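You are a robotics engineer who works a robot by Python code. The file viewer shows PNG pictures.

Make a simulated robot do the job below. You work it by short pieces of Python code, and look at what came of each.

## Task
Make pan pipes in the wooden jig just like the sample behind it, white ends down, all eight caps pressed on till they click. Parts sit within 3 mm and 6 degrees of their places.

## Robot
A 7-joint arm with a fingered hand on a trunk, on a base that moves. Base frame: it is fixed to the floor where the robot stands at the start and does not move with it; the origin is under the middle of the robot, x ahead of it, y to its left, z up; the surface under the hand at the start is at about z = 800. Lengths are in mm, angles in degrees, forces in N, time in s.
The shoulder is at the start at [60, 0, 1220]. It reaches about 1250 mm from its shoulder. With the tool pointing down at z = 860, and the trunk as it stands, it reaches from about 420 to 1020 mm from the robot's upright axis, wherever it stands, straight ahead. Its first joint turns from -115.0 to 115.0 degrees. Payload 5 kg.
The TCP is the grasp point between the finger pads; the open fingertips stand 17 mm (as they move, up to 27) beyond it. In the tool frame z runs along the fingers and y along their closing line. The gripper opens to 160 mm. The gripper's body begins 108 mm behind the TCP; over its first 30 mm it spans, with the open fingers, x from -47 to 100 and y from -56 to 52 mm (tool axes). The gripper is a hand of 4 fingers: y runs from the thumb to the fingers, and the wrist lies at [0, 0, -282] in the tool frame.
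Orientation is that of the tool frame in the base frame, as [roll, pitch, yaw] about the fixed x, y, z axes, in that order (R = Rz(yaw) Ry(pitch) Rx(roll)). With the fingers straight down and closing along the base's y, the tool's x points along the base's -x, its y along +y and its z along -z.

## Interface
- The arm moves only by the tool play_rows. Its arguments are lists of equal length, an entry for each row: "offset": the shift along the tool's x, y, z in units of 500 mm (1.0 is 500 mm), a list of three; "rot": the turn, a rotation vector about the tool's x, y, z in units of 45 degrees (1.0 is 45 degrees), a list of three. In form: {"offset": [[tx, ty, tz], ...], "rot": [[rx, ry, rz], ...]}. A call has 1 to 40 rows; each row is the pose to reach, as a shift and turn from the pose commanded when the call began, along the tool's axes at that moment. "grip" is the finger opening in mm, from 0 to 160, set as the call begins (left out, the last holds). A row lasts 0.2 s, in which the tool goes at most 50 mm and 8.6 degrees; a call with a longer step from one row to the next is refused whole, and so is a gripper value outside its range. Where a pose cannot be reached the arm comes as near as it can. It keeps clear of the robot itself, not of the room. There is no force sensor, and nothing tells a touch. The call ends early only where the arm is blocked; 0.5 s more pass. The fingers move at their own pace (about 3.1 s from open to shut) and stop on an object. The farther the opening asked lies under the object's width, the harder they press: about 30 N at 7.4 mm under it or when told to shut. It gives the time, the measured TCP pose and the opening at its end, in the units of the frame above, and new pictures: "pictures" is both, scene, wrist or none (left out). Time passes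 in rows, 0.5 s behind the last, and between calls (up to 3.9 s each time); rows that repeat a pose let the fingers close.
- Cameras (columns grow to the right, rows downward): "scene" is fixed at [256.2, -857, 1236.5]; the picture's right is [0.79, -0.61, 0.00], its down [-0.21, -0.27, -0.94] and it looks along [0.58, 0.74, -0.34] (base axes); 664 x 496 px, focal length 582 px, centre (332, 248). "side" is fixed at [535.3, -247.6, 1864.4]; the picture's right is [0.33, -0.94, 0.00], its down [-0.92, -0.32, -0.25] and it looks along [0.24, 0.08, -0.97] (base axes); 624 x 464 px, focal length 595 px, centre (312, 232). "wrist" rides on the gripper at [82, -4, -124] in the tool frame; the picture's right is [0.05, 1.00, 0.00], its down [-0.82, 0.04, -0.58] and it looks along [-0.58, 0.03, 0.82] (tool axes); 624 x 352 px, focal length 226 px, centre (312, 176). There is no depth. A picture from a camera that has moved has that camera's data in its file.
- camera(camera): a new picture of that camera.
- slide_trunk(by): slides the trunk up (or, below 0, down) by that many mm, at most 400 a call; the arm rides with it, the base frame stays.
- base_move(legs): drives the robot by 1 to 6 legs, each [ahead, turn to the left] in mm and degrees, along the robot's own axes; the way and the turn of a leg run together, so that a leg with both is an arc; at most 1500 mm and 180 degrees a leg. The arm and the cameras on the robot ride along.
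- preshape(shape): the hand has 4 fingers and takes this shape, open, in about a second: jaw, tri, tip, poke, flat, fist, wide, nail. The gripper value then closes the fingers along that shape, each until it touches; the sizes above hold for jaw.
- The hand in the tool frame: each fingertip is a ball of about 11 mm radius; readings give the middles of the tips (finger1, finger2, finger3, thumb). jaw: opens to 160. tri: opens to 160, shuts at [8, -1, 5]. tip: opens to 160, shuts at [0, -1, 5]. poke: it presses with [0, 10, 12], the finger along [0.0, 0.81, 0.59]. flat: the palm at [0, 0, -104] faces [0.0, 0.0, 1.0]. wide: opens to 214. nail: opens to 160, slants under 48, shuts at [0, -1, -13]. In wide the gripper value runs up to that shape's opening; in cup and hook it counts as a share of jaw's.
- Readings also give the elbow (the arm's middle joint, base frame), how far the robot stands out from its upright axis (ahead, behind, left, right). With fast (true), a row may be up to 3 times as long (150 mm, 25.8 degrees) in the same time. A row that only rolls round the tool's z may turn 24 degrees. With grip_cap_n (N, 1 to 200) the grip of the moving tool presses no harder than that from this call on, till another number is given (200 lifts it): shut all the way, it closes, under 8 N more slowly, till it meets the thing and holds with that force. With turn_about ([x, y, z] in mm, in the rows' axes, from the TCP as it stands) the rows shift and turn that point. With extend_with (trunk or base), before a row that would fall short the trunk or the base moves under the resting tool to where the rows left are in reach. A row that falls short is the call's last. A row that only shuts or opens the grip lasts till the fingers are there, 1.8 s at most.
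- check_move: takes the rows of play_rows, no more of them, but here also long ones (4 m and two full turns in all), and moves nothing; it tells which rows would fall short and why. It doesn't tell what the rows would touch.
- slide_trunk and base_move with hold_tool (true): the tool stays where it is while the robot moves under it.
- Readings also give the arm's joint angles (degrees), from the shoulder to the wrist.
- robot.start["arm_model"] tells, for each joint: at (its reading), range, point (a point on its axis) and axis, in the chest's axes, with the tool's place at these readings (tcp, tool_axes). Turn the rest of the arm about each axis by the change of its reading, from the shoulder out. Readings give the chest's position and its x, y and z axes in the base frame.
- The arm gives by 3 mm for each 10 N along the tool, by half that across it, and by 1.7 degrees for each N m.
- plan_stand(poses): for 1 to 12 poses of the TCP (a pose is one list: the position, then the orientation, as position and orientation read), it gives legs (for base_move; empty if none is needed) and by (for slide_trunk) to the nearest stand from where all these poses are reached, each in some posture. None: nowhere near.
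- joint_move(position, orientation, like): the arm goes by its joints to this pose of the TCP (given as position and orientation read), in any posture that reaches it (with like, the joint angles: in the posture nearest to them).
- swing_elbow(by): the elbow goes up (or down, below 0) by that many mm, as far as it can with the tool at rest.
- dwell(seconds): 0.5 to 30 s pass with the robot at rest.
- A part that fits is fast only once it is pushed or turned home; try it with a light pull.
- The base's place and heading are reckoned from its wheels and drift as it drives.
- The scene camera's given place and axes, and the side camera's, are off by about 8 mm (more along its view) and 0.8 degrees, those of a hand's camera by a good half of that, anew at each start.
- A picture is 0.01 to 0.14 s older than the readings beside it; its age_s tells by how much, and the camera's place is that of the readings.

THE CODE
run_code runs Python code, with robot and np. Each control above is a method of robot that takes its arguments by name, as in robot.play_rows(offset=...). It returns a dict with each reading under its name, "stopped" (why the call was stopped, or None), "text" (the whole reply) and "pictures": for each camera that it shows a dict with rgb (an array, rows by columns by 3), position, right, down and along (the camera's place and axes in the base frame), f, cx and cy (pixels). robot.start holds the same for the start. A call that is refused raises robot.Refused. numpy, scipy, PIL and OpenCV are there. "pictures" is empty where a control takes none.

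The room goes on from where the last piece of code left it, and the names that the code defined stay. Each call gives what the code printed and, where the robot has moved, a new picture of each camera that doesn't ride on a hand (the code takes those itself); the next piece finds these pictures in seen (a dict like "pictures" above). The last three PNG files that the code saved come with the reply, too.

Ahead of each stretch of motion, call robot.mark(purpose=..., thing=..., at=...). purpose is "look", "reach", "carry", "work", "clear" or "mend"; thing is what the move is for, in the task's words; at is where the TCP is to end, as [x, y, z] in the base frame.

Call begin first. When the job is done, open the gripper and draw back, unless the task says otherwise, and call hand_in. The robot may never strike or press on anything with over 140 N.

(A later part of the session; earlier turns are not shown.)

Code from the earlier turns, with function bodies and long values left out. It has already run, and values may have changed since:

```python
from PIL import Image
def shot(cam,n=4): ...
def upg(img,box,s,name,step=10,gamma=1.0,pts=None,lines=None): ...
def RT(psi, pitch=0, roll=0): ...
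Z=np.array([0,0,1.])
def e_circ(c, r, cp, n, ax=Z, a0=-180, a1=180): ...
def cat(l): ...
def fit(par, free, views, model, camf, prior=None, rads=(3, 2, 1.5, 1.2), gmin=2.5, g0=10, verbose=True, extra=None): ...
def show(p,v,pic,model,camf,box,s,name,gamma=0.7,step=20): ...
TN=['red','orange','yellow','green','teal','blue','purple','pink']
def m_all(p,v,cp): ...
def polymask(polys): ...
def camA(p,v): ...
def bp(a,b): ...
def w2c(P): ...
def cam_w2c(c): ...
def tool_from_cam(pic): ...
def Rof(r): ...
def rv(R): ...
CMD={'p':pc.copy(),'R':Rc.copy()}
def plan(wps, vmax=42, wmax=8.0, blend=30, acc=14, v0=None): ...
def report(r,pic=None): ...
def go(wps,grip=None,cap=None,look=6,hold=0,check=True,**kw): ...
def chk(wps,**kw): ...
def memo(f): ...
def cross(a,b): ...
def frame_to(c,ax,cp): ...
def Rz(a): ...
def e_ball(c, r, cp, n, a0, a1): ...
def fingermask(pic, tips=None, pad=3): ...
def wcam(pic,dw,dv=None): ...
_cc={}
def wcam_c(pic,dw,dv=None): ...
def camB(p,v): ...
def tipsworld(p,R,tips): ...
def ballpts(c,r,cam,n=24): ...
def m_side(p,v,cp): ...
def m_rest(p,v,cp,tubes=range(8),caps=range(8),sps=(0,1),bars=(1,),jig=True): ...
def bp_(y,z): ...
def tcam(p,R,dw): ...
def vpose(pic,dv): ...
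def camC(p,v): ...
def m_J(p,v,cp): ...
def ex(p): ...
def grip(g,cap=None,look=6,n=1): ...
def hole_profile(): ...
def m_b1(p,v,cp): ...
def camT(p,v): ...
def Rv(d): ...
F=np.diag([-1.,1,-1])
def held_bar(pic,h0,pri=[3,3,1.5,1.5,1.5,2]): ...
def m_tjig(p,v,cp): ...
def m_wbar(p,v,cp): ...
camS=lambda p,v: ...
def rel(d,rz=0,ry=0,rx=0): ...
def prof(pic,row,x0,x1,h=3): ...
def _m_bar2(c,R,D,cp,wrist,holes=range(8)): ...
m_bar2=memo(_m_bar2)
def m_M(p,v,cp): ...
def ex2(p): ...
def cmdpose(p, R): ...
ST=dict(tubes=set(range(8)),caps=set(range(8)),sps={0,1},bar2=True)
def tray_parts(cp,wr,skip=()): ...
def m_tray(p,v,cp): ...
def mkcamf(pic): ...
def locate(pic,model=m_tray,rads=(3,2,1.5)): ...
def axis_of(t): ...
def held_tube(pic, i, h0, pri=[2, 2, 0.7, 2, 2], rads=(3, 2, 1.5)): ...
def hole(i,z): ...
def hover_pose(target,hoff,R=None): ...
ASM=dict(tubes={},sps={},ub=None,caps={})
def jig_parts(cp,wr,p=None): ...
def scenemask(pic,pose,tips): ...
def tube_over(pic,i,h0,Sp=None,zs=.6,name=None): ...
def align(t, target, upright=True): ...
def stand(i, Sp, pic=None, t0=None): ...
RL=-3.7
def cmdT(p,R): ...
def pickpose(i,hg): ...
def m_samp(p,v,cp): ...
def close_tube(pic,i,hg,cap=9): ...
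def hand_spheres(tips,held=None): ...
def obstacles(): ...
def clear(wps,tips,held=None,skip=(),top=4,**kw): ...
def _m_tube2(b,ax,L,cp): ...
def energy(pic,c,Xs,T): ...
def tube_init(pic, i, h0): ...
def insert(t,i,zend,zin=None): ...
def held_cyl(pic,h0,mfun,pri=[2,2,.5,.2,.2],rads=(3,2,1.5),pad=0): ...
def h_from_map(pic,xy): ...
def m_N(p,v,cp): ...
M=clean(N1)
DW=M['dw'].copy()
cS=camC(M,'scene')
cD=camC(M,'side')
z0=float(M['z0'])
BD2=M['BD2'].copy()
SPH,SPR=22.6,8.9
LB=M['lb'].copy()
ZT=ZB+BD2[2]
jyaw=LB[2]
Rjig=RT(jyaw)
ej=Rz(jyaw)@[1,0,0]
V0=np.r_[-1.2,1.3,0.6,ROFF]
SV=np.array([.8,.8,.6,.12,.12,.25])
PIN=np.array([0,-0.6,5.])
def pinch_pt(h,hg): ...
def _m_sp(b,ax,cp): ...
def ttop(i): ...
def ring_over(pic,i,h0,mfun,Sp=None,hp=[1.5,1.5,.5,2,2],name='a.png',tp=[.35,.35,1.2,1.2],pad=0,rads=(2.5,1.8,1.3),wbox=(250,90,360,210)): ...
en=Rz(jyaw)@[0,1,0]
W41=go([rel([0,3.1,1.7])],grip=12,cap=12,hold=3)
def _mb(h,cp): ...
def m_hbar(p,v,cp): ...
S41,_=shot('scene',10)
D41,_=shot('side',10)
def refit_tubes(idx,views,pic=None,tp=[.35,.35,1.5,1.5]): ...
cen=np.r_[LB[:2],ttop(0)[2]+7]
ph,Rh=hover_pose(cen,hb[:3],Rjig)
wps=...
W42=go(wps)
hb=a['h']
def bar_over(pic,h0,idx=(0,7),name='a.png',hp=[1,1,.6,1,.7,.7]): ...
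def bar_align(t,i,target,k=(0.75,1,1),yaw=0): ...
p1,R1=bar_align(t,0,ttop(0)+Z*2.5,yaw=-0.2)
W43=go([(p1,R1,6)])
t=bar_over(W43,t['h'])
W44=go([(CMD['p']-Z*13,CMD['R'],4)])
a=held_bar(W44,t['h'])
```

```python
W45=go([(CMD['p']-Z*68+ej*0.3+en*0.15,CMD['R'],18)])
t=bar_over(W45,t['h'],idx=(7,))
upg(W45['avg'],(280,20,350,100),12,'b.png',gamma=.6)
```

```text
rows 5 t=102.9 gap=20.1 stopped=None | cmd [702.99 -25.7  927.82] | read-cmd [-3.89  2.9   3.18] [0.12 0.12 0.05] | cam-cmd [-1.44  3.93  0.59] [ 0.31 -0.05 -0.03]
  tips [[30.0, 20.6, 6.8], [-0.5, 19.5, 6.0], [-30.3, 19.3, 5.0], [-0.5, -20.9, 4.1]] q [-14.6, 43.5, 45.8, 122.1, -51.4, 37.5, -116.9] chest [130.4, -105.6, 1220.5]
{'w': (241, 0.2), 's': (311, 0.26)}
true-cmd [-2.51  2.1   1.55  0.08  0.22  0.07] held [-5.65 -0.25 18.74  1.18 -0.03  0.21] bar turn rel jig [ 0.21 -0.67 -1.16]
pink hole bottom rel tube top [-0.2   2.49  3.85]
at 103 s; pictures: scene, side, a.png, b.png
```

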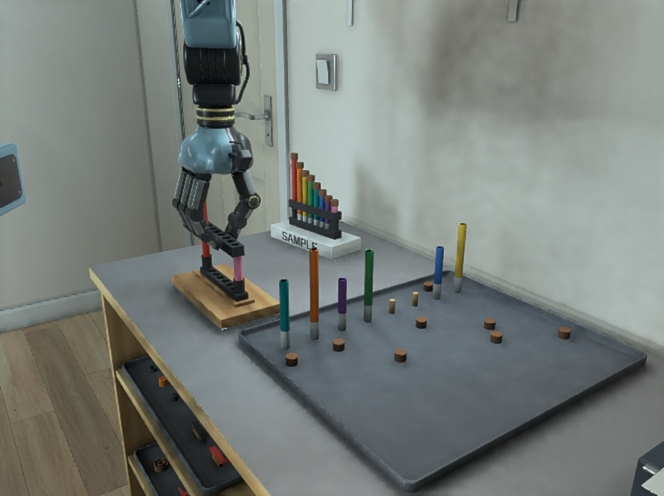

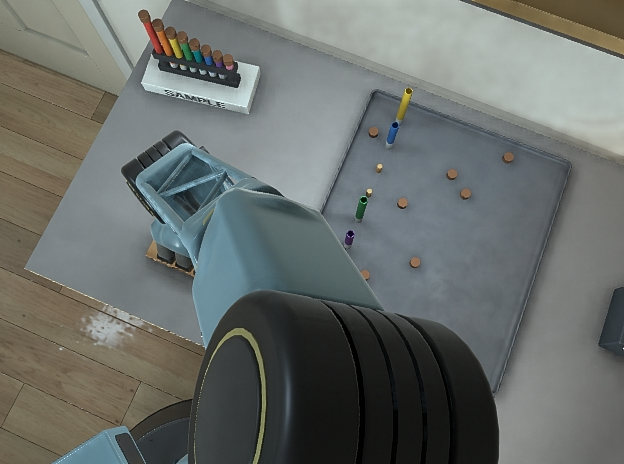

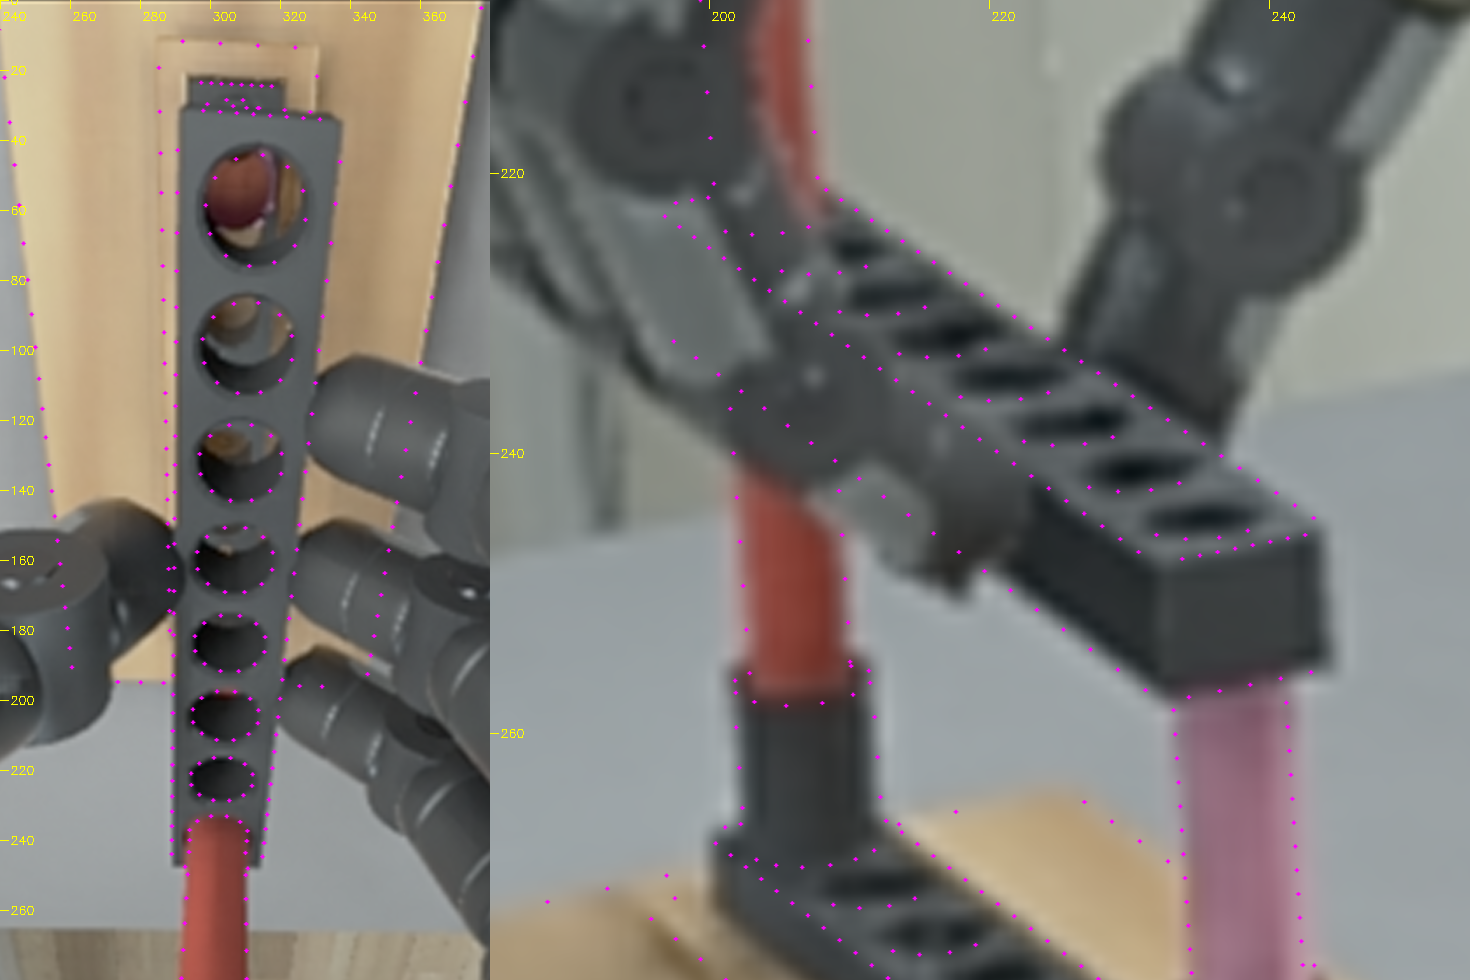

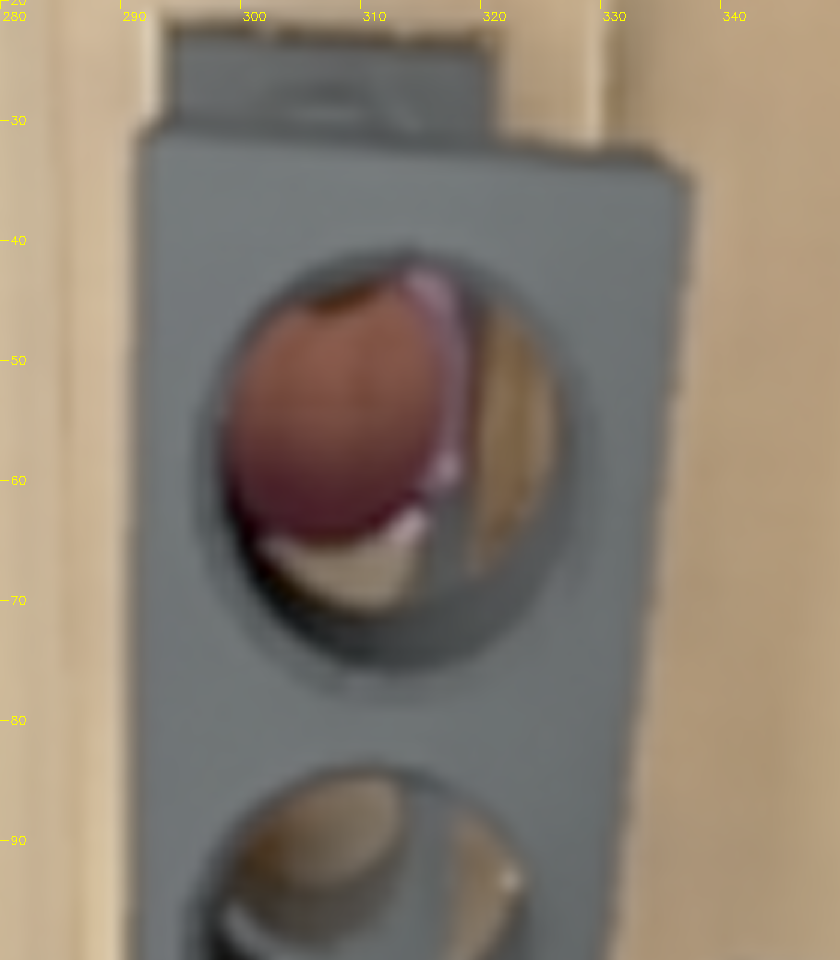

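```python
def circ_overlay(pic,v,circs,box,s,name):
    c=tcam(*vpose(pic,v),DW);pts=np.vstack([c.proj(e_circ(cc,r,c.pos,24)[0]) for cc,r in circs]);upg(pic['avg'],box,s,name,gamma=.6,pts=pts)
q7=t['b']+t['Rb'][:,0]*BD2[3]*-3.5
circ_overlay(W45,W45['v'],[(ttop(7),5.4),(q7,7)],(280,20,350,100),12,'b.png')
q0_=t['b']+t['Rb'][:,0]*BD2[3]*3.5;print('red hole rel lower hole',Rz(jyaw).T@(q0_-hole(0,0)))
p1,R1=bar_align(t,7,ttop(7)+Z*2.5,k=(0,0.5,0.7),yaw=-0.2)
W46=go([(p1,R1,6)])
t=bar_over(W46,t['h'],idx=(7,));q7=t['b']+t['Rb'][:,0]*BD2[3]*-3.5
circ_overlay(W46,W46['v'],[(ttop(7),5.4),(q7,7)],(280,20,350,100),12,'c.png')
```

```text
red hole rel lower hole [  0.26   0.28 911.47]
rows 1 t=103.5 gap=20.1 stopped=None | cmd [704.79 -25.52 926.11] | read-cmd [-1.79  3.12  1.59] [-0.16 -0.05 -0.23] | cam-cmd [-1.68  2.19  0.36] [-0.13 -0.02 -0.01]
  tips [[30.0, 20.6, 6.8], [-0.5, 19.5, 6.0], [-30.3, 19.3, 5.0], [-0.5, -20.9, 4.1]] q [-15.4, 43.6, 45.3, 121.7, -52.0, 37.9, -116.8] chest [130.6, -105.7, 1220.5]
{'w': (232, 0.24), 's': (307, 0.26)}
true-cmd [-2.57  2.29  1.19 -0.09 -0.02  0.18] held [-5.53 -0.31 18.46  1.4   0.05  0.26] bar turn rel jig [-0.27 -0.11 -0.42]
pink hole bottom rel tube top [ 0.01 -0.15  2.66]
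at 104 s; pictures: scene, side, b.png, a.png, c.png
```

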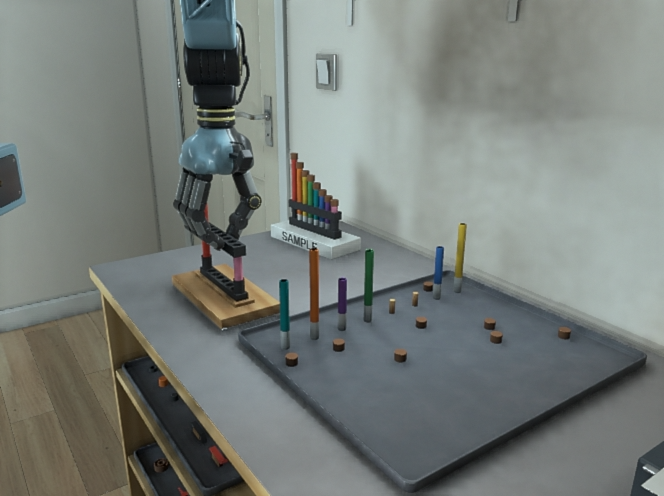

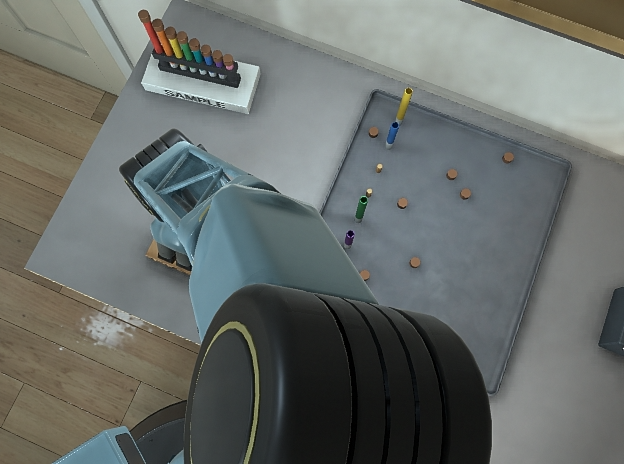

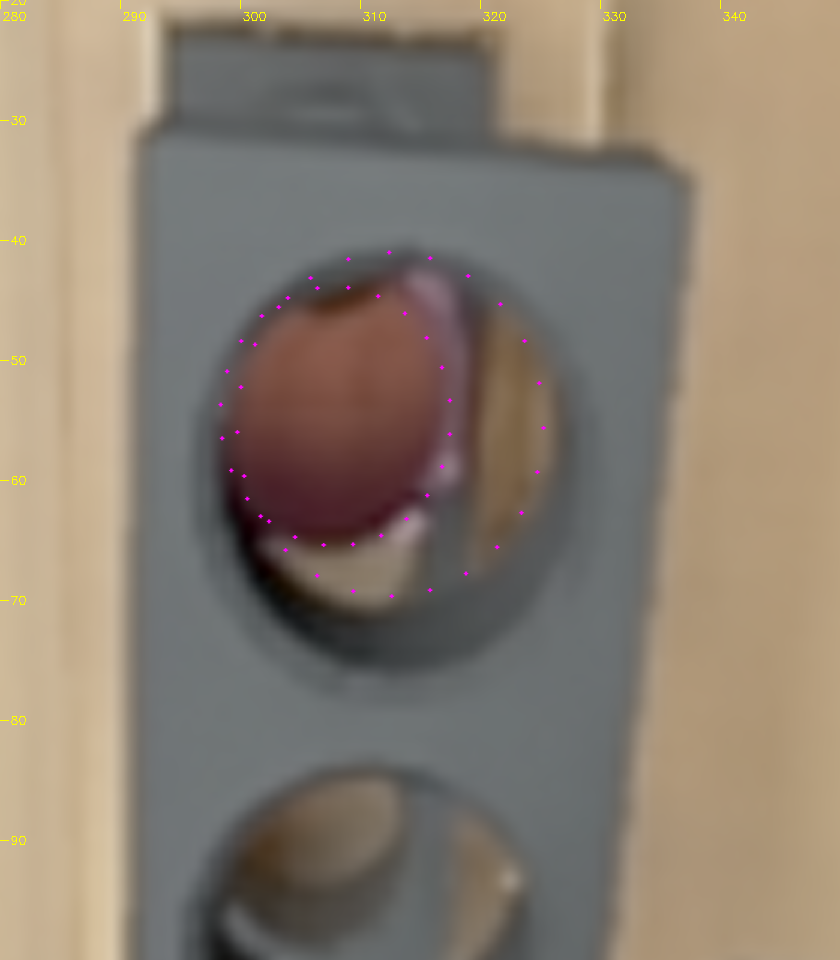

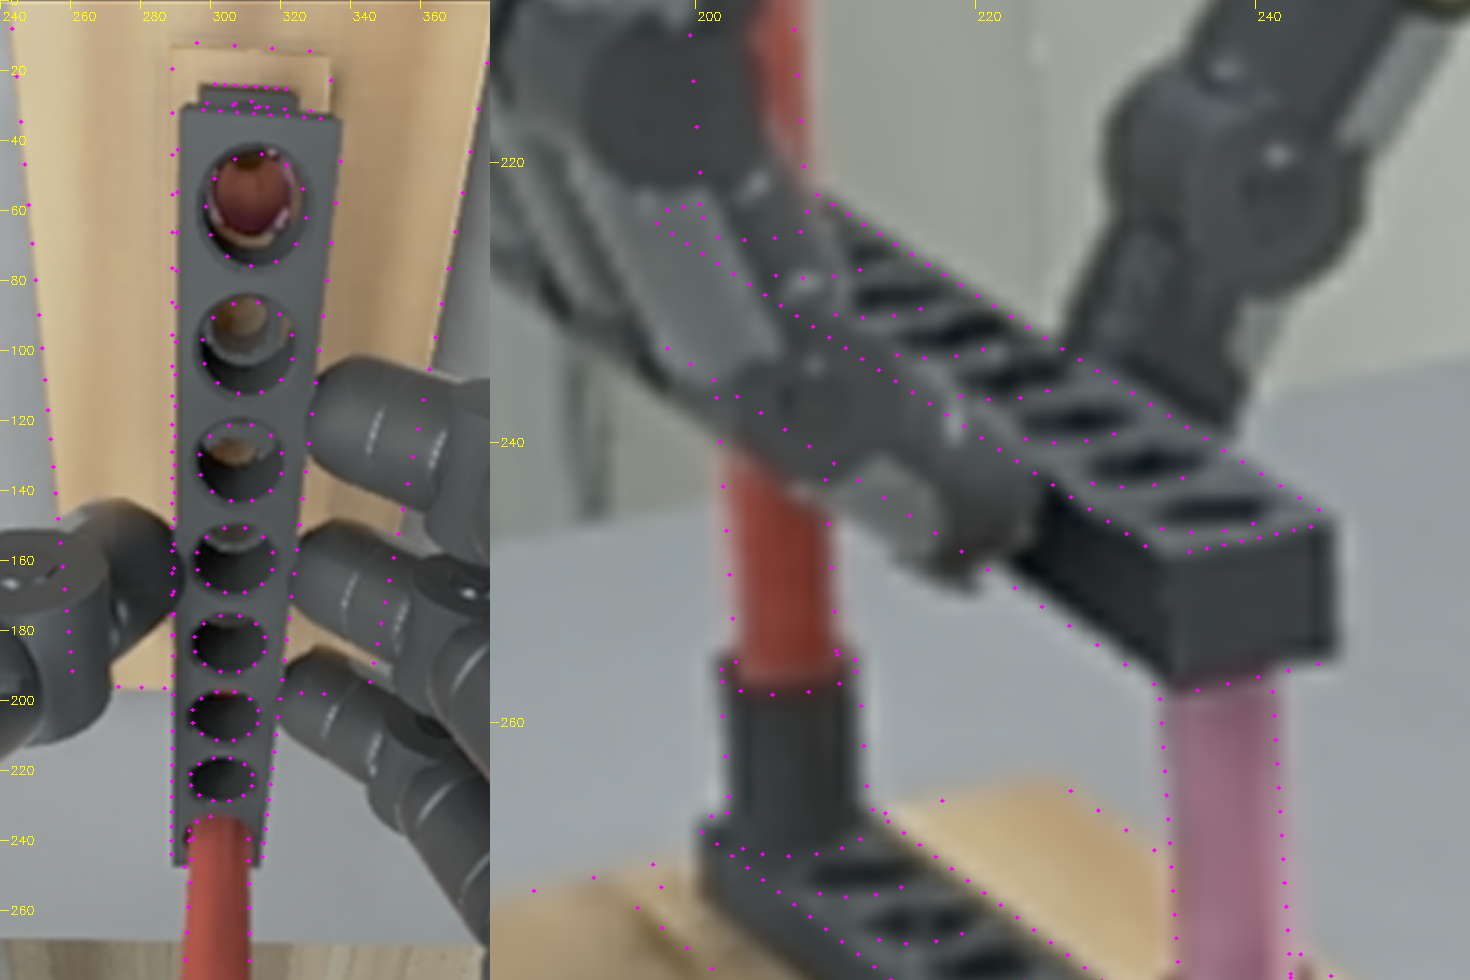

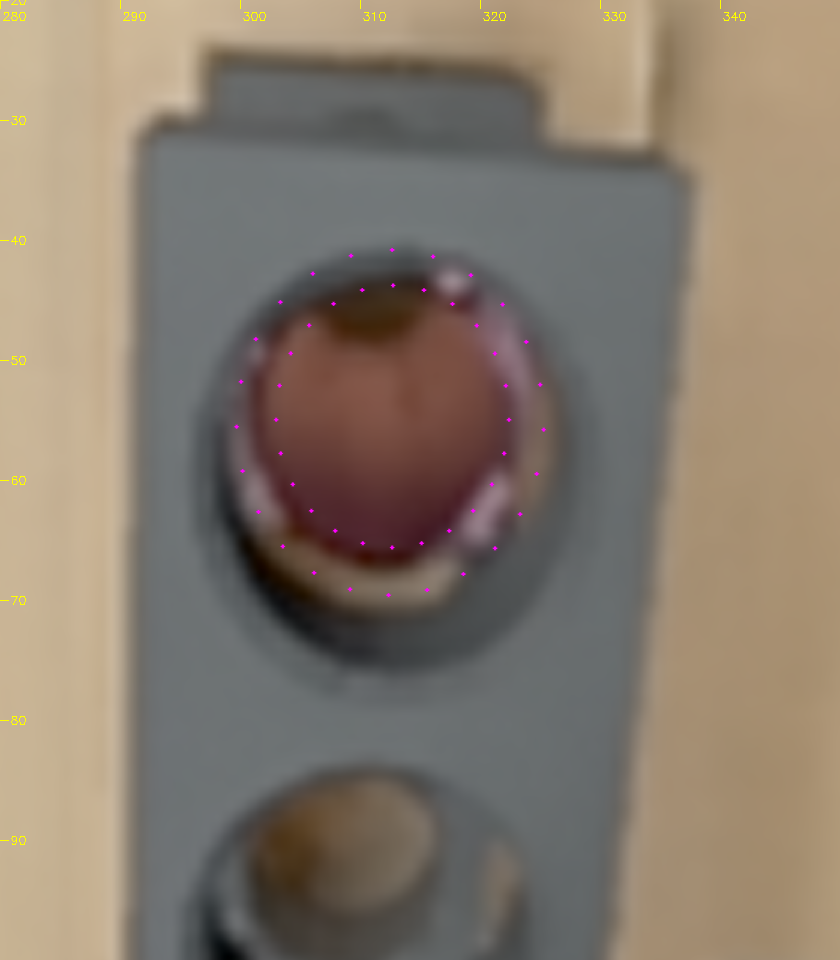

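```python
p1=CMD['p']-en*0.4-Z*1;dz=t['b'][2]-(ZT+SPH+1.2)
print(dz)
W47=go([(p1,CMD['R'],3,.2),(p1-Z*9,CMD['R'],4,0),(CMD['p']-en*0.7-Z*dz,CMD['R'],10)])
t=bar_over(W47,t['h'],idx=())
print('bar bottom above lower bar top',t['b'][2]-ZT,Rz(jyaw).T@(t['b']-np.r_[LB[:2],0]))
```

```text
42.954313490772506
rows 7 t=105.4 gap=20.6 stopped=None | cmd [705.48 -25.58 883.16] | read-cmd [-2.98  1.28  2.34] [-0.16 -0.05 -0.23] | cam-cmd [-0.9   2.12  1.79] [-0.15 -0.06 -0.07]
  tips [[29.6, 19.0, 5.3], [-0.5, 19.5, 6.0], [-30.3, 19.3, 5.0], [-0.1, -20.4, 3.0]] q [-18.5, 47.1, 40.9, 121.2, -56.4, 34.6, -113.5] chest [130.4, -105.7, 1220.6]
{'w': (226, 0.21), 's': (218, 0.3)}
true-cmd [-1.46  1.82  1.81 -0.04  0.07 -0.11] held [-5.5  -0.11 18.31  1.23  0.27 -0.18] bar turn rel jig [ 0.    0.06 -0.27]
bar bottom above lower bar top 24.568551862204913 [  0.11  -1.8  866.67]
at 105 s; pictures: scene, side, a.png
```

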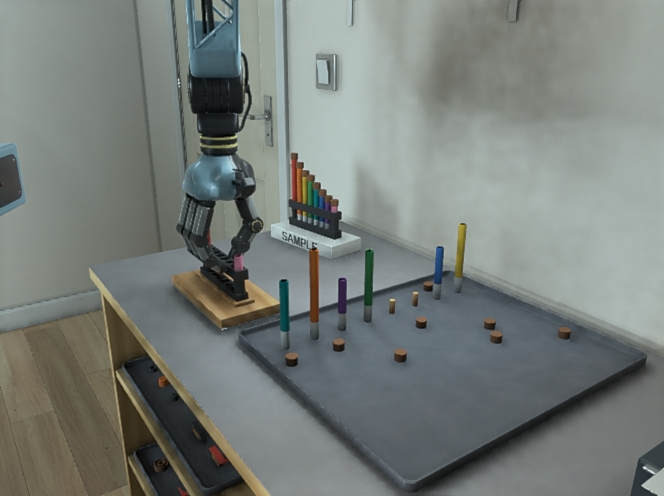

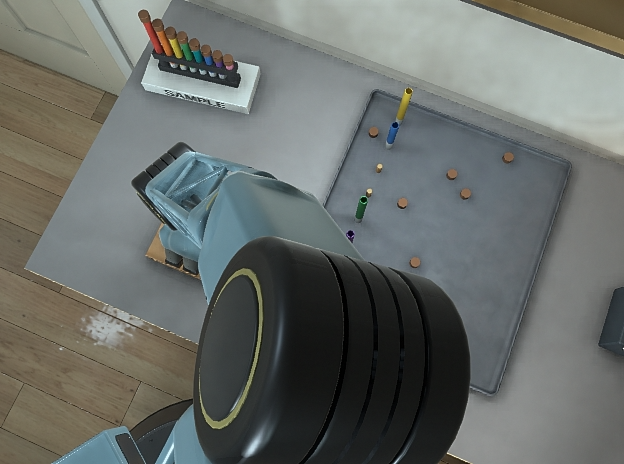

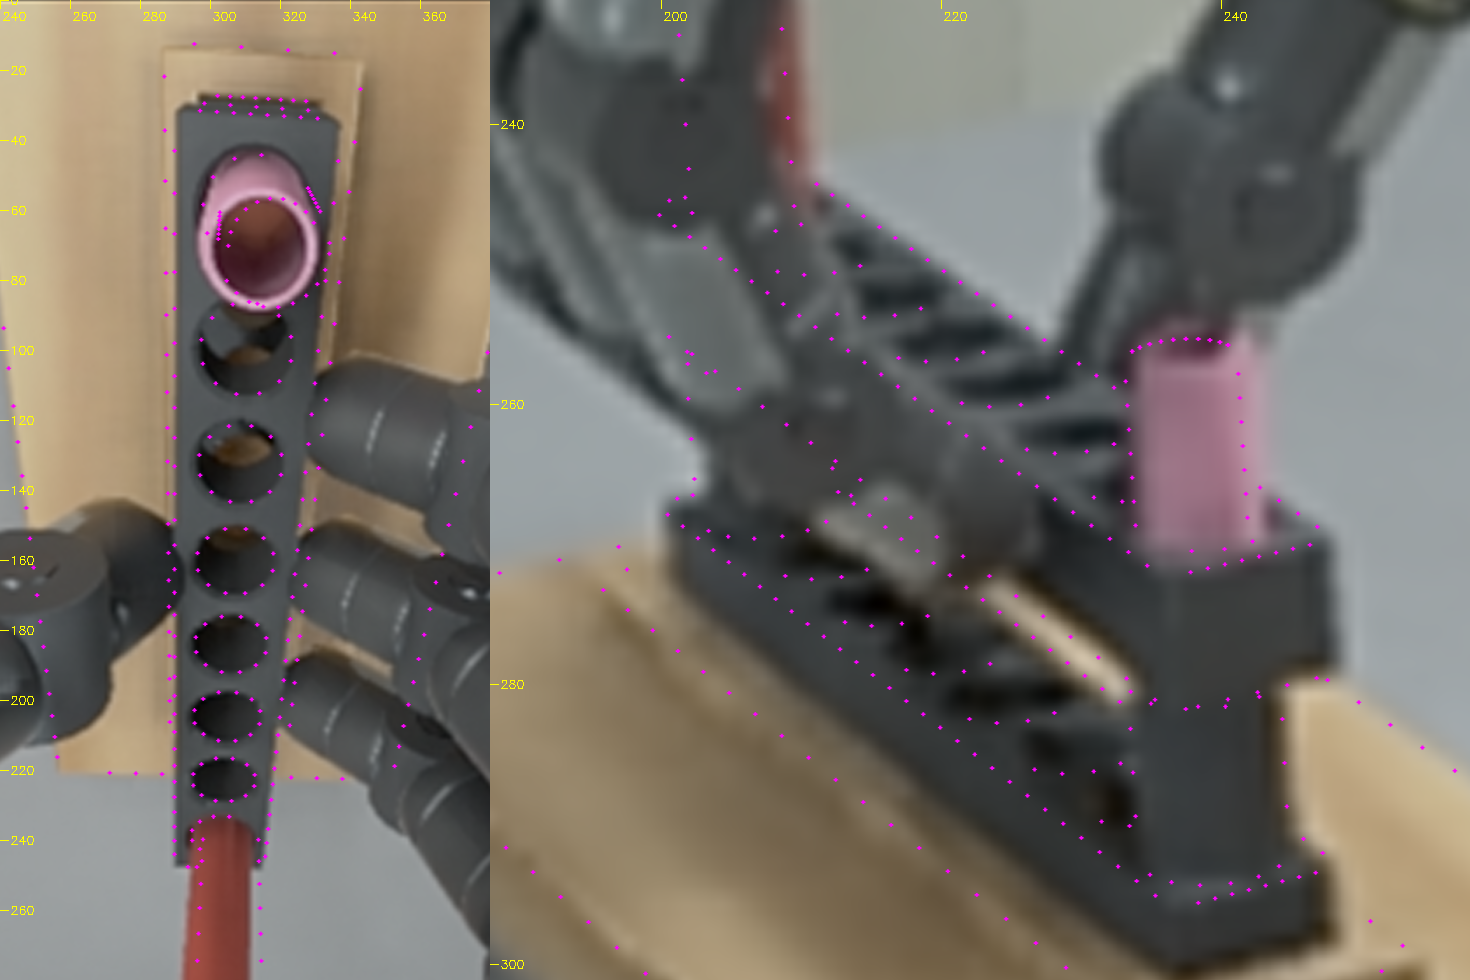

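```python
W48=go([(CMD['p']+en*1.6+Z*0.4,Rz(0.2)@CMD['R'],4)])
t=bar_over(W48,t['h'],idx=())
print('bar bottom above lower bar top',t['b'][2]-ZT,Rz(jyaw).T@(t['b']-np.r_[LB[:2],0]))
```

```text
rows 1 t=106.0 gap=20.6 stopped=None | cmd [703.89 -25.45 883.56] | read-cmd [-1.69  1.65  2.34] [-0.15  0.05  0.07] | cam-cmd [-1.6   2.8   0.16] [-0.1  -0.    0.19]
  tips [[29.8, 19.0, 5.5], [-0.5, 19.5, 6.0], [-30.3, 19.3, 5.0], [-0.1, -20.4, 3.0]] q [-18.6, 47.0, 40.9, 121.4, -56.6, 34.6, -113.7] chest [130.6, -105.6, 1220.5]
{'w': (245, 0.24), 's': (218, 0.33)}
true-cmd [-0.95  1.93  1.25  0.02  0.08 -0.01] held [-5.35  0.01 18.3   0.8   0.39 -0.15] bar turn rel jig [ 0.44  0.12 -0.  ]
bar bottom above lower bar top 24.435463526074955 [  0.14  -0.55 866.54]
at 107 s; pictures: scene, side, a.png
```

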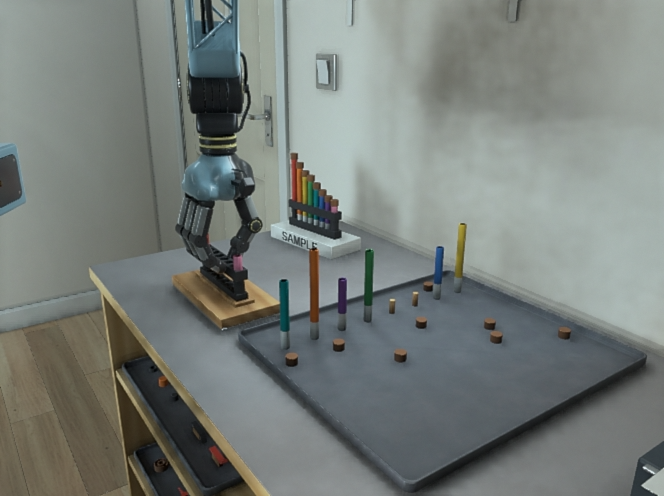

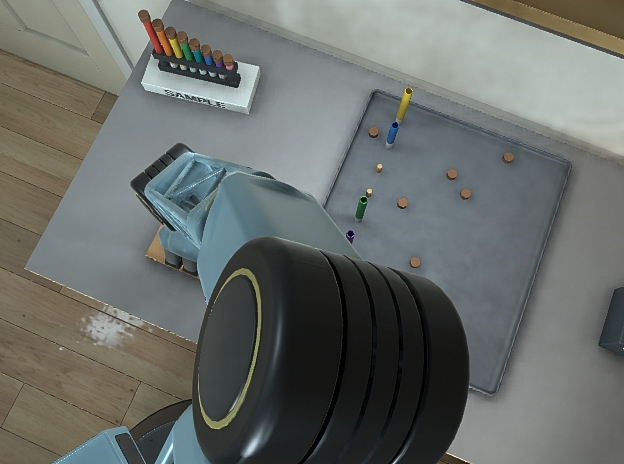

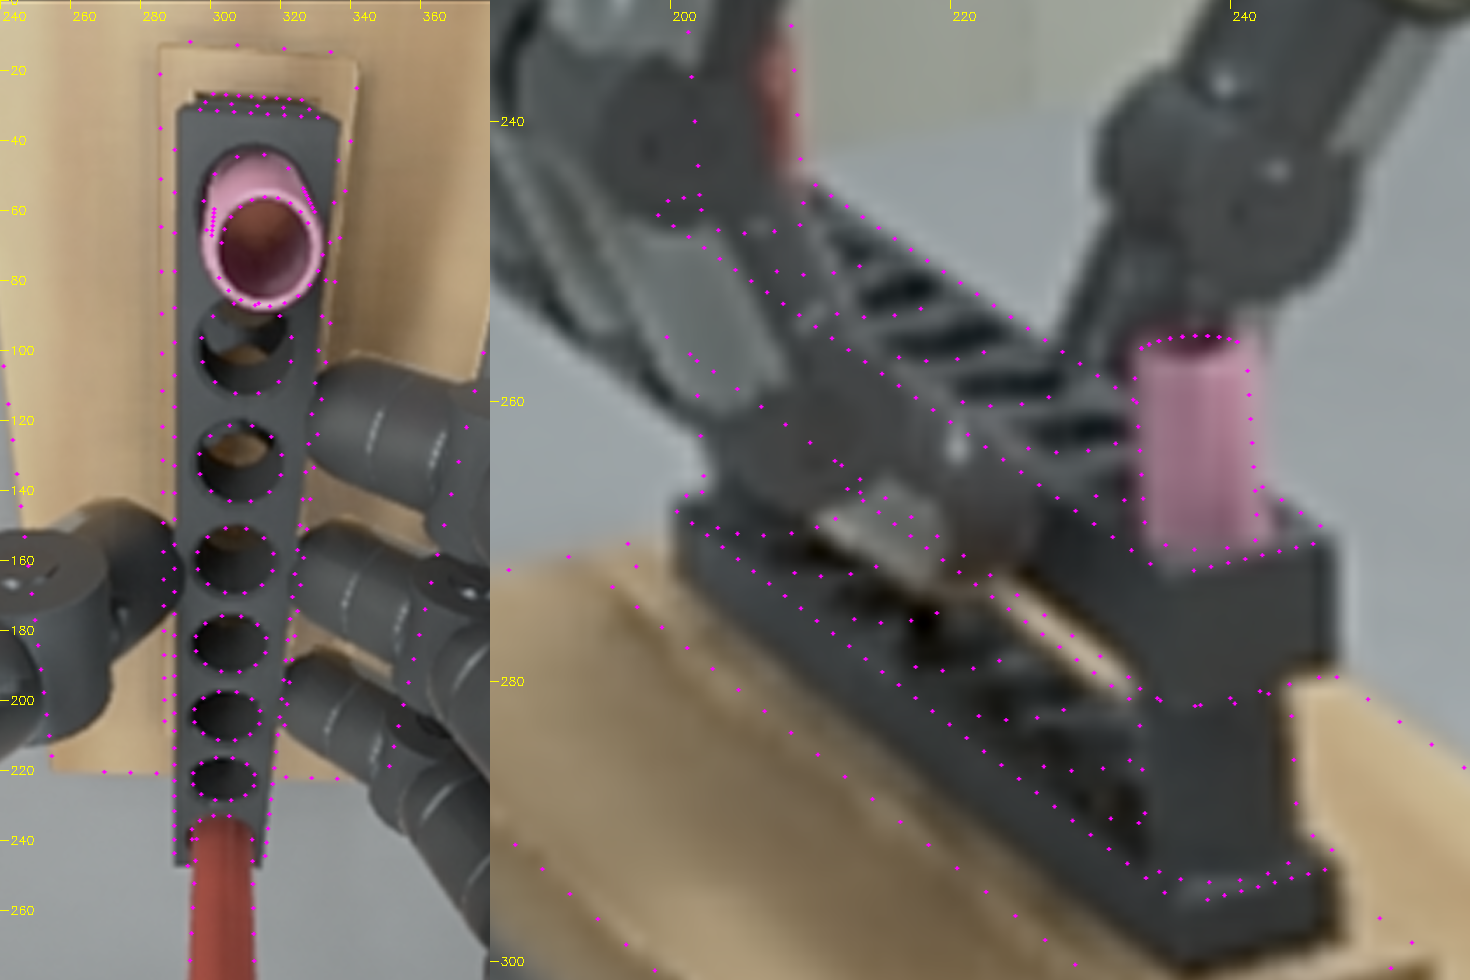

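```python
robot.mark(purpose='clear',thing='upper bar',at=list(CMD['p']+Z*120))
r=grip(34,cap=200,look=0)
ASM['ub']=np.r_[LB[:2],LB[2],ZT+24.4]
W49=go([(CMD['p']+Z*40,CMD['R'],20,15),(CMD['p']+Z*118-ej*25,Rjig)])
robot.mark(purpose='reach',thing='orange tube',at=[*M['txy'][1],z0+81])
r=robot.preshape(shape='tip');print(r['fingertips'])
def refit_bars(views,pic=None):
    global LB
    lb0=LB.copy();p0={'ub':ASM['ub'].copy(),'lb':LB[:3].copy(),'v':V0};fr=['ub','lb'];pr={'ub':(p0['ub'],[1.5,1.5,.7,1.5]),'lb':(p0['lb'],[.5,.5,.3])};cf=lambda p,v:cS if v[0]=='s' else cD
    if pic is not None: pic['mask']=fingermask(pic,pad=2);_cc.clear();views={**views,'w':pic};fr.append('v');pr['v']=(V0,SV);cf=mkcamf(pic)
    def mod(p,v,cp):
        global LB
        LB=np.r_[p['lb'],lb0[3]]
        try: l,s=jig_parts(cp,v[0]=='w',p)
        finally: LB=lb0
        return (*cat(l),s)
    a=fit(p0,fr,views,mod,cf,pr,rads=(2,1.5,1.2));Rj=Rz(jyaw)
    print('lower bar moved',(Rj.T@np.r_[a['lb'][:2]-lb0[:2],0])[:2],a['lb'][2]-lb0[2],a['_sd']['lb'],'| upper rel lower',(Rj.T@np.r_[a['ub'][:2]-a['lb'][:2],0])[:2],a['ub'][2]-a['lb'][2],a['ub'][3]-ZT)
    a['_img']={v:show(a,v,views[v],mod,cf,b,s,None) for v,b,s in[('s',(180,180,265,310),7),('d',(145,195,275,285),7),('w',(240,20,380,280),3.5)] if v in views}
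    return a
S49,_=shot('scene',8);S49['mask']=scenemask(S49,vpose(W49,V0),r['fingertips'])
a=refit_bars({'s':S49},W49);Image.fromarray(np.hstack([a['_img']['s'],a['_img']['w']])).save('b.png')
pp_,Rp=pickpose(1,76)
wps=[([725,-160,1012],RT(40,roll=RL),None,50),(pp_+Z*110,Rp,30,20),(pp_+Z*90,Rp,20)]
c=clear(wps,r['fingertips'],top=6,vmax=30,wmax=6.2);chk(wps,vmax=30,wmax=6.2)
```

```text
t=107.9 gap=34.8 stopped=None | cmd [703.89 -25.45 883.56] | read-cmd [-1.49  1.35  2.24] [-0.15  0.05  0.07]
  tips [[29.9, 27.0, 5.5], [0.0, 26.5, 5.9], [-30.1, 27.2, 5.0], [0.0, -30.0, 3.3]] q [-18.5, 47.1, 40.9, 121.3, -56.6, 34.6, -113.7] chest [130.6, -105.6, 1220.5]
rows 7 t=109.8 gap=34.8 stopped=None | cmd [ 701.78  -50.36 1001.56] | read-cmd [-2.08  1.16  1.74] [0.01 0.1  0.03] | cam-cmd [-0.54  1.   -0.25] [0.01 0.16 0.03]
  tips [[29.9, 27.0, 5.5], [0.0, 26.5, 5.9], [-30.1, 27.2, 5.0], [0.0, -30.0, 3.3]] q [-6.8, 36.7, 52.9, 122.9, -44.8, 42.5, -125.0] chest [130.7, -105.6, 1220.5]
[[29.7, 120.8, -10.7], [0.6, 88.6, 7.1], [-29.8, 121.8, -12.4], [0.4, -87.8, 5.9]]
{'s': (378, 0.34), 'w': (333, 0.22)}
lower bar moved [-1.25  0.54] 0.31732346024888614 [0.19 0.17 0.2 ] | upper rel lower [ 0.88 -1.41] -0.34229880188570405 24.418351516392818
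rows 17 [('tray orange', (41.5, 'thumb', 10.25)), ('jig pink', (77.2, 'f1', 17.0)), ('tray green', (79.7, 'thumb', 8.5)), ('jig red', (89.6, 'f3', 5.25)), ('tray purple', (92.4, 'thumb', 9.5)), ('tray teal', (95.9, 'thumb', 17.0))]
17 every row is in reach
fingertips at the last pose, as now bent (base frame): [[718.0, -114.0, 997.0], [745.0, -147.0, 977.0], [778.0, -119.0, 998.0], [731.0, -324.0, 967.0]]
at 111 s; pictures: scene, side, b.png
```

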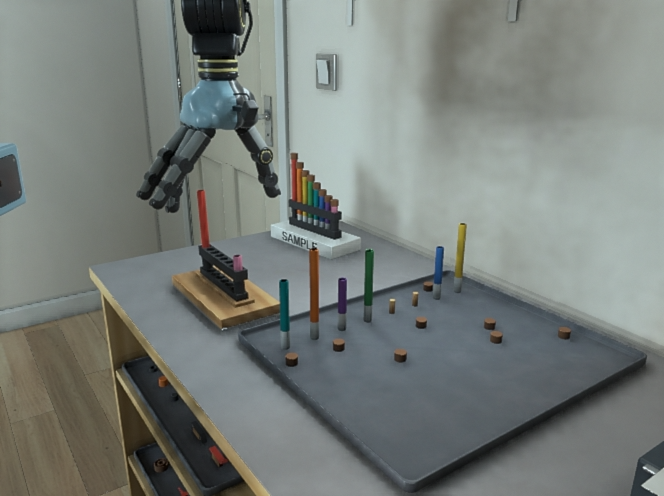

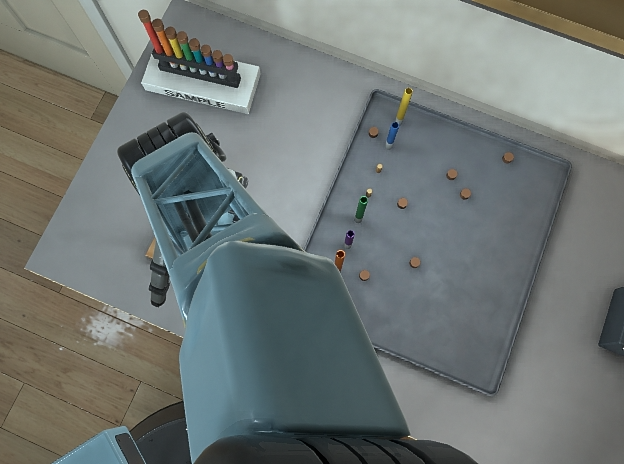

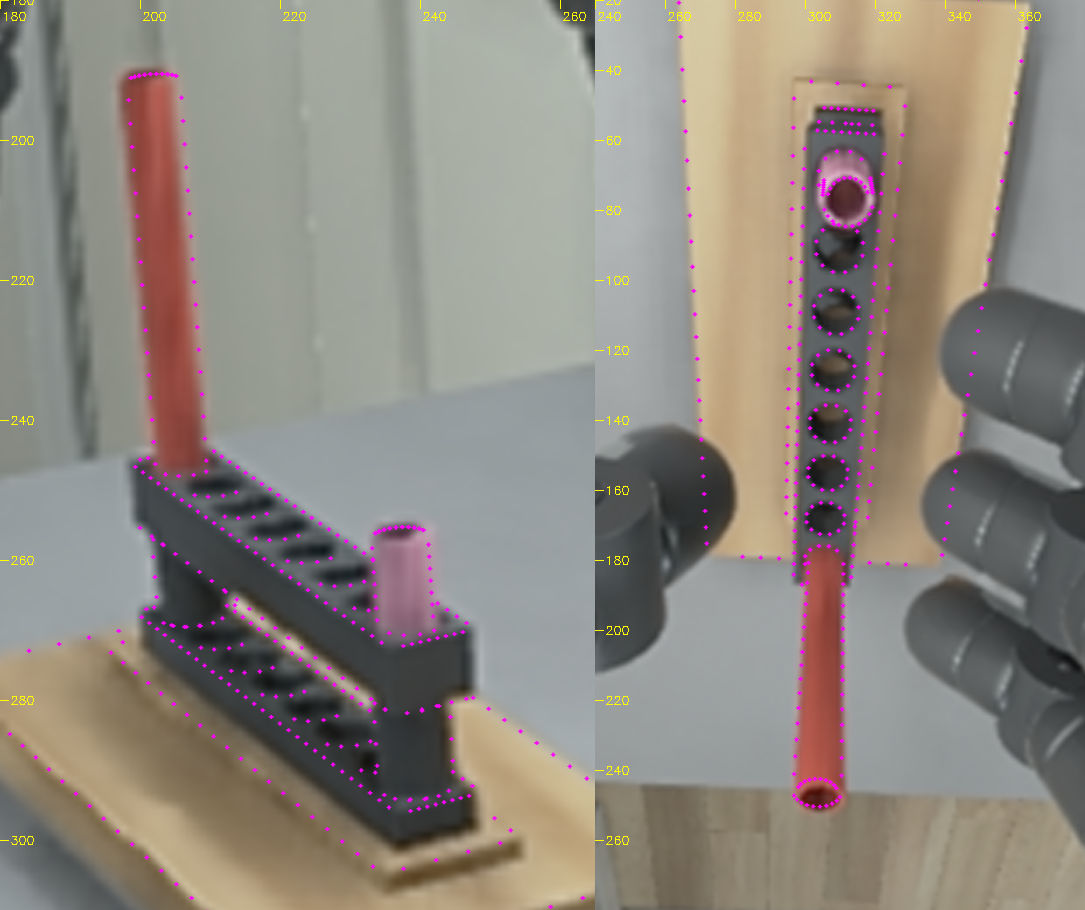

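```python
def tube_at_pinch(pic,i,hg,name='a.png'):
    a=locate(pic);h0=h_from_map(pic,M['txy'][i]);b=held_tube(pic,i,h0,pri=[.7,1,.3,.3,.3],rads=(2,1.5))
    print('map',pinch_pt(h0,hg)-PIN,'direct',pinch_pt(b['h'],hg)-PIN)
    show(b,'w',pic,b['_mod'],camT,(220,60,400,320),3.5,name)
    d=0.5*(pinch_pt(h0,hg)+pinch_pt(b['h'],hg))-PIN;d[1]=(pinch_pt(b['h'],hg)-PIN)[1];d[2]=0
    return d,b['h']
r=go(wps,grip=38,vmax=30,wmax=6.2,look=0)
W50=go([(pp_+Z*22,Rp,28,5),(pp_,Rp,14)])
d,h=tube_at_pinch(W50,1,76)
S50,_=shot('scene',10);D50,_=shot('side',10)
a=refit_bars({'s':S50,'d':D50},W49);Image.fromarray(a['_img']['d']).save('b.png')
```

```text
rows 17 t=114.7 gap=37.8 stopped=None | cmd [ 738.74 -237.26  977.33] | read-cmd [-0.74 -0.14  1.47] [0.28 0.02 0.32]
  tips [[30.4, 124.2, -15.6], [0.0, 28.8, 5.8], [-30.1, 125.4, -14.4], [0.0, -32.6, 3.3]] q [-2.1, 34.5, 32.0, 117.7, -24.3, 34.9, -75.3] chest [130.5, -105.7, 1220.5]
rows 6 t=116.4 gap=38.3 stopped=None | cmd [ 738.74 -237.26  887.33] | read-cmd [-2.04  0.76 -0.23] [0.38 0.02 0.42] | cam-cmd [ 0.76 -0.66 -1.72] [0.16 0.06 0.43]
  tips [[30.5, 125.6, -15.4], [0.0, 28.8, 5.8], [-30.1, 125.4, -14.4], [0.0, -32.6, 3.3]] q [-7.6, 42.7, 25.1, 117.6, -30.2, 26.3, -70.8] chest [130.6, -105.7, 1220.5]
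{'w': (215, 0.26)}
true-cmd [-0.48  0.18 -0.03  0.16  0.13  0.38] [0.06 0.04 0.11 0.05 0.03 0.02]
{'w': (88, 0.29)}
held tube [ 1.3  -4.47 80.07  0.06  3.9 ] [0.14 0.09 0.25 0.11 0.05]
map [ 1.01  1.05 -0.26] direct [ 1.38  1.3  -0.75]
{'s': (381, 0.35), 'd': (361, 0.31), 'w': (347, 0.22)}
lower bar moved [-1.54  1.01] 0.33222760142754737 [0.11 0.13 0.13] | upper rel lower [ 1.2  -1.86] -0.3114992335915332 24.408323362116107
at 116 s; pictures: scene, side, a.png, b.png
```

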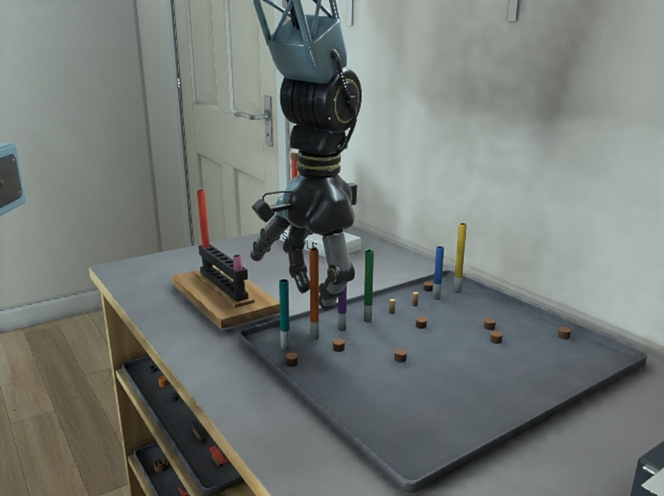

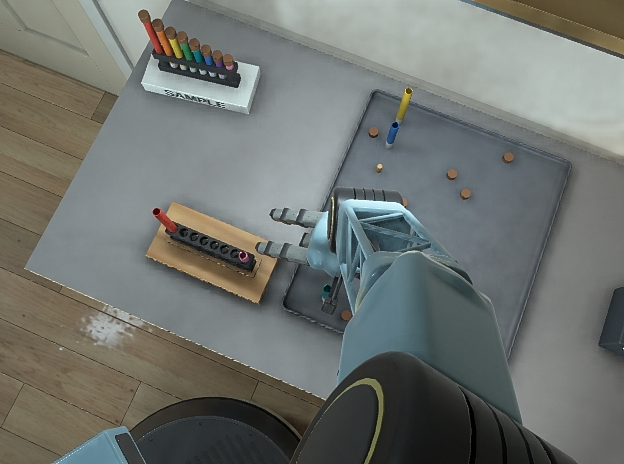

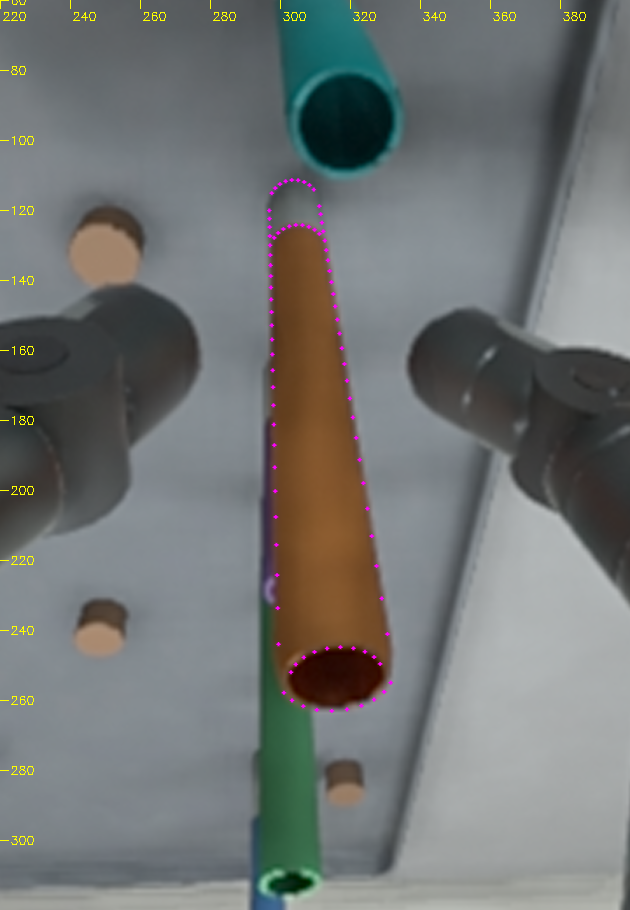

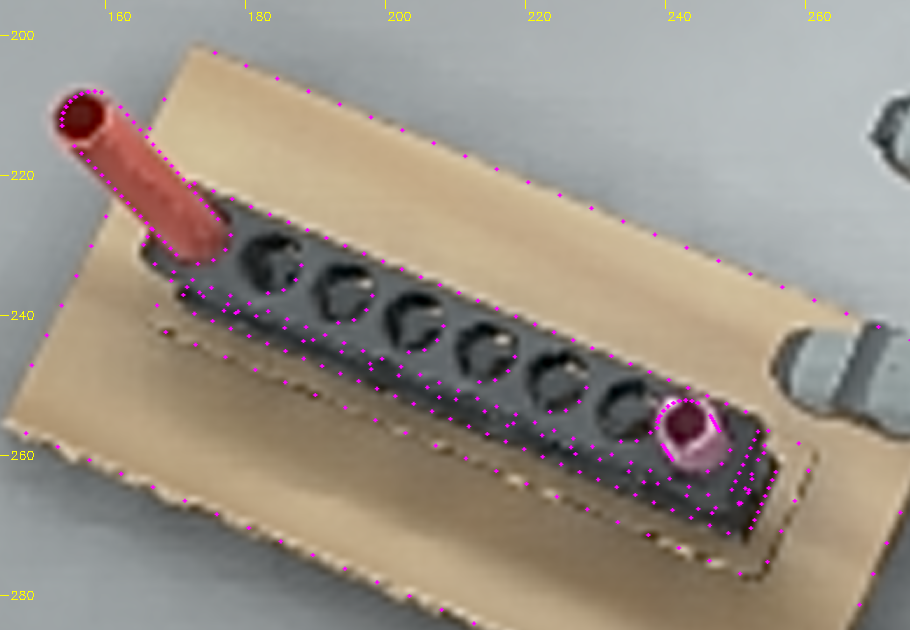

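```python
W51=go([rel(d)],grip=0,cap=9,hold=4);h[:3]-=d
b=held_tube(W51,1,h,pri=[1,1,.3,1,1]);h=b['h']
o=[upg(x['avg'],(225,275,260,310),14,None,gamma=.7) for x in(S41,S50)];o2=[upg(x['avg'],(238,248,268,283),14,None,gamma=.7) for x in(D41,D50)]
o3=[upg(x['avg'],(190,255,225,290),14,None,gamma=.7) for x in(S41,S50)];o4=[upg(x['avg'],(160,215,190,250),14,None,gamma=.7) for x in(D41,D50)]
Image.fromarray(np.vstack([np.hstack(o+o2),np.hstack(o3+o4)])).save('a.png')
```

```text
rows 5 t=117.9 gap=5.9 stopped=None | cmd [ 737.66 -235.88  887.41] | read-cmd [ 0.74 -0.12  1.09] [ 0.28  0.02 -0.18] | cam-cmd [ 0.71  0.02 -0.42] [ 0.18  0.01 -0.1 ]
  tips [[30.5, 125.6, -15.4], [-0.3, 14.9, 6.9], [-30.1, 125.4, -14.4], [-0.2, -18.6, 5.0]] q [-7.7, 42.5, 25.0, 117.7, -30.0, 26.2, -70.4] chest [130.5, -105.6, 1220.5]
{'w': (78, 0.3)}
held tube [ 0.81 -5.5  79.86  0.58  3.57] [0.14 0.1  0.25 0.11 0.05]
at 118 s; pictures: scene, side, a.png
```

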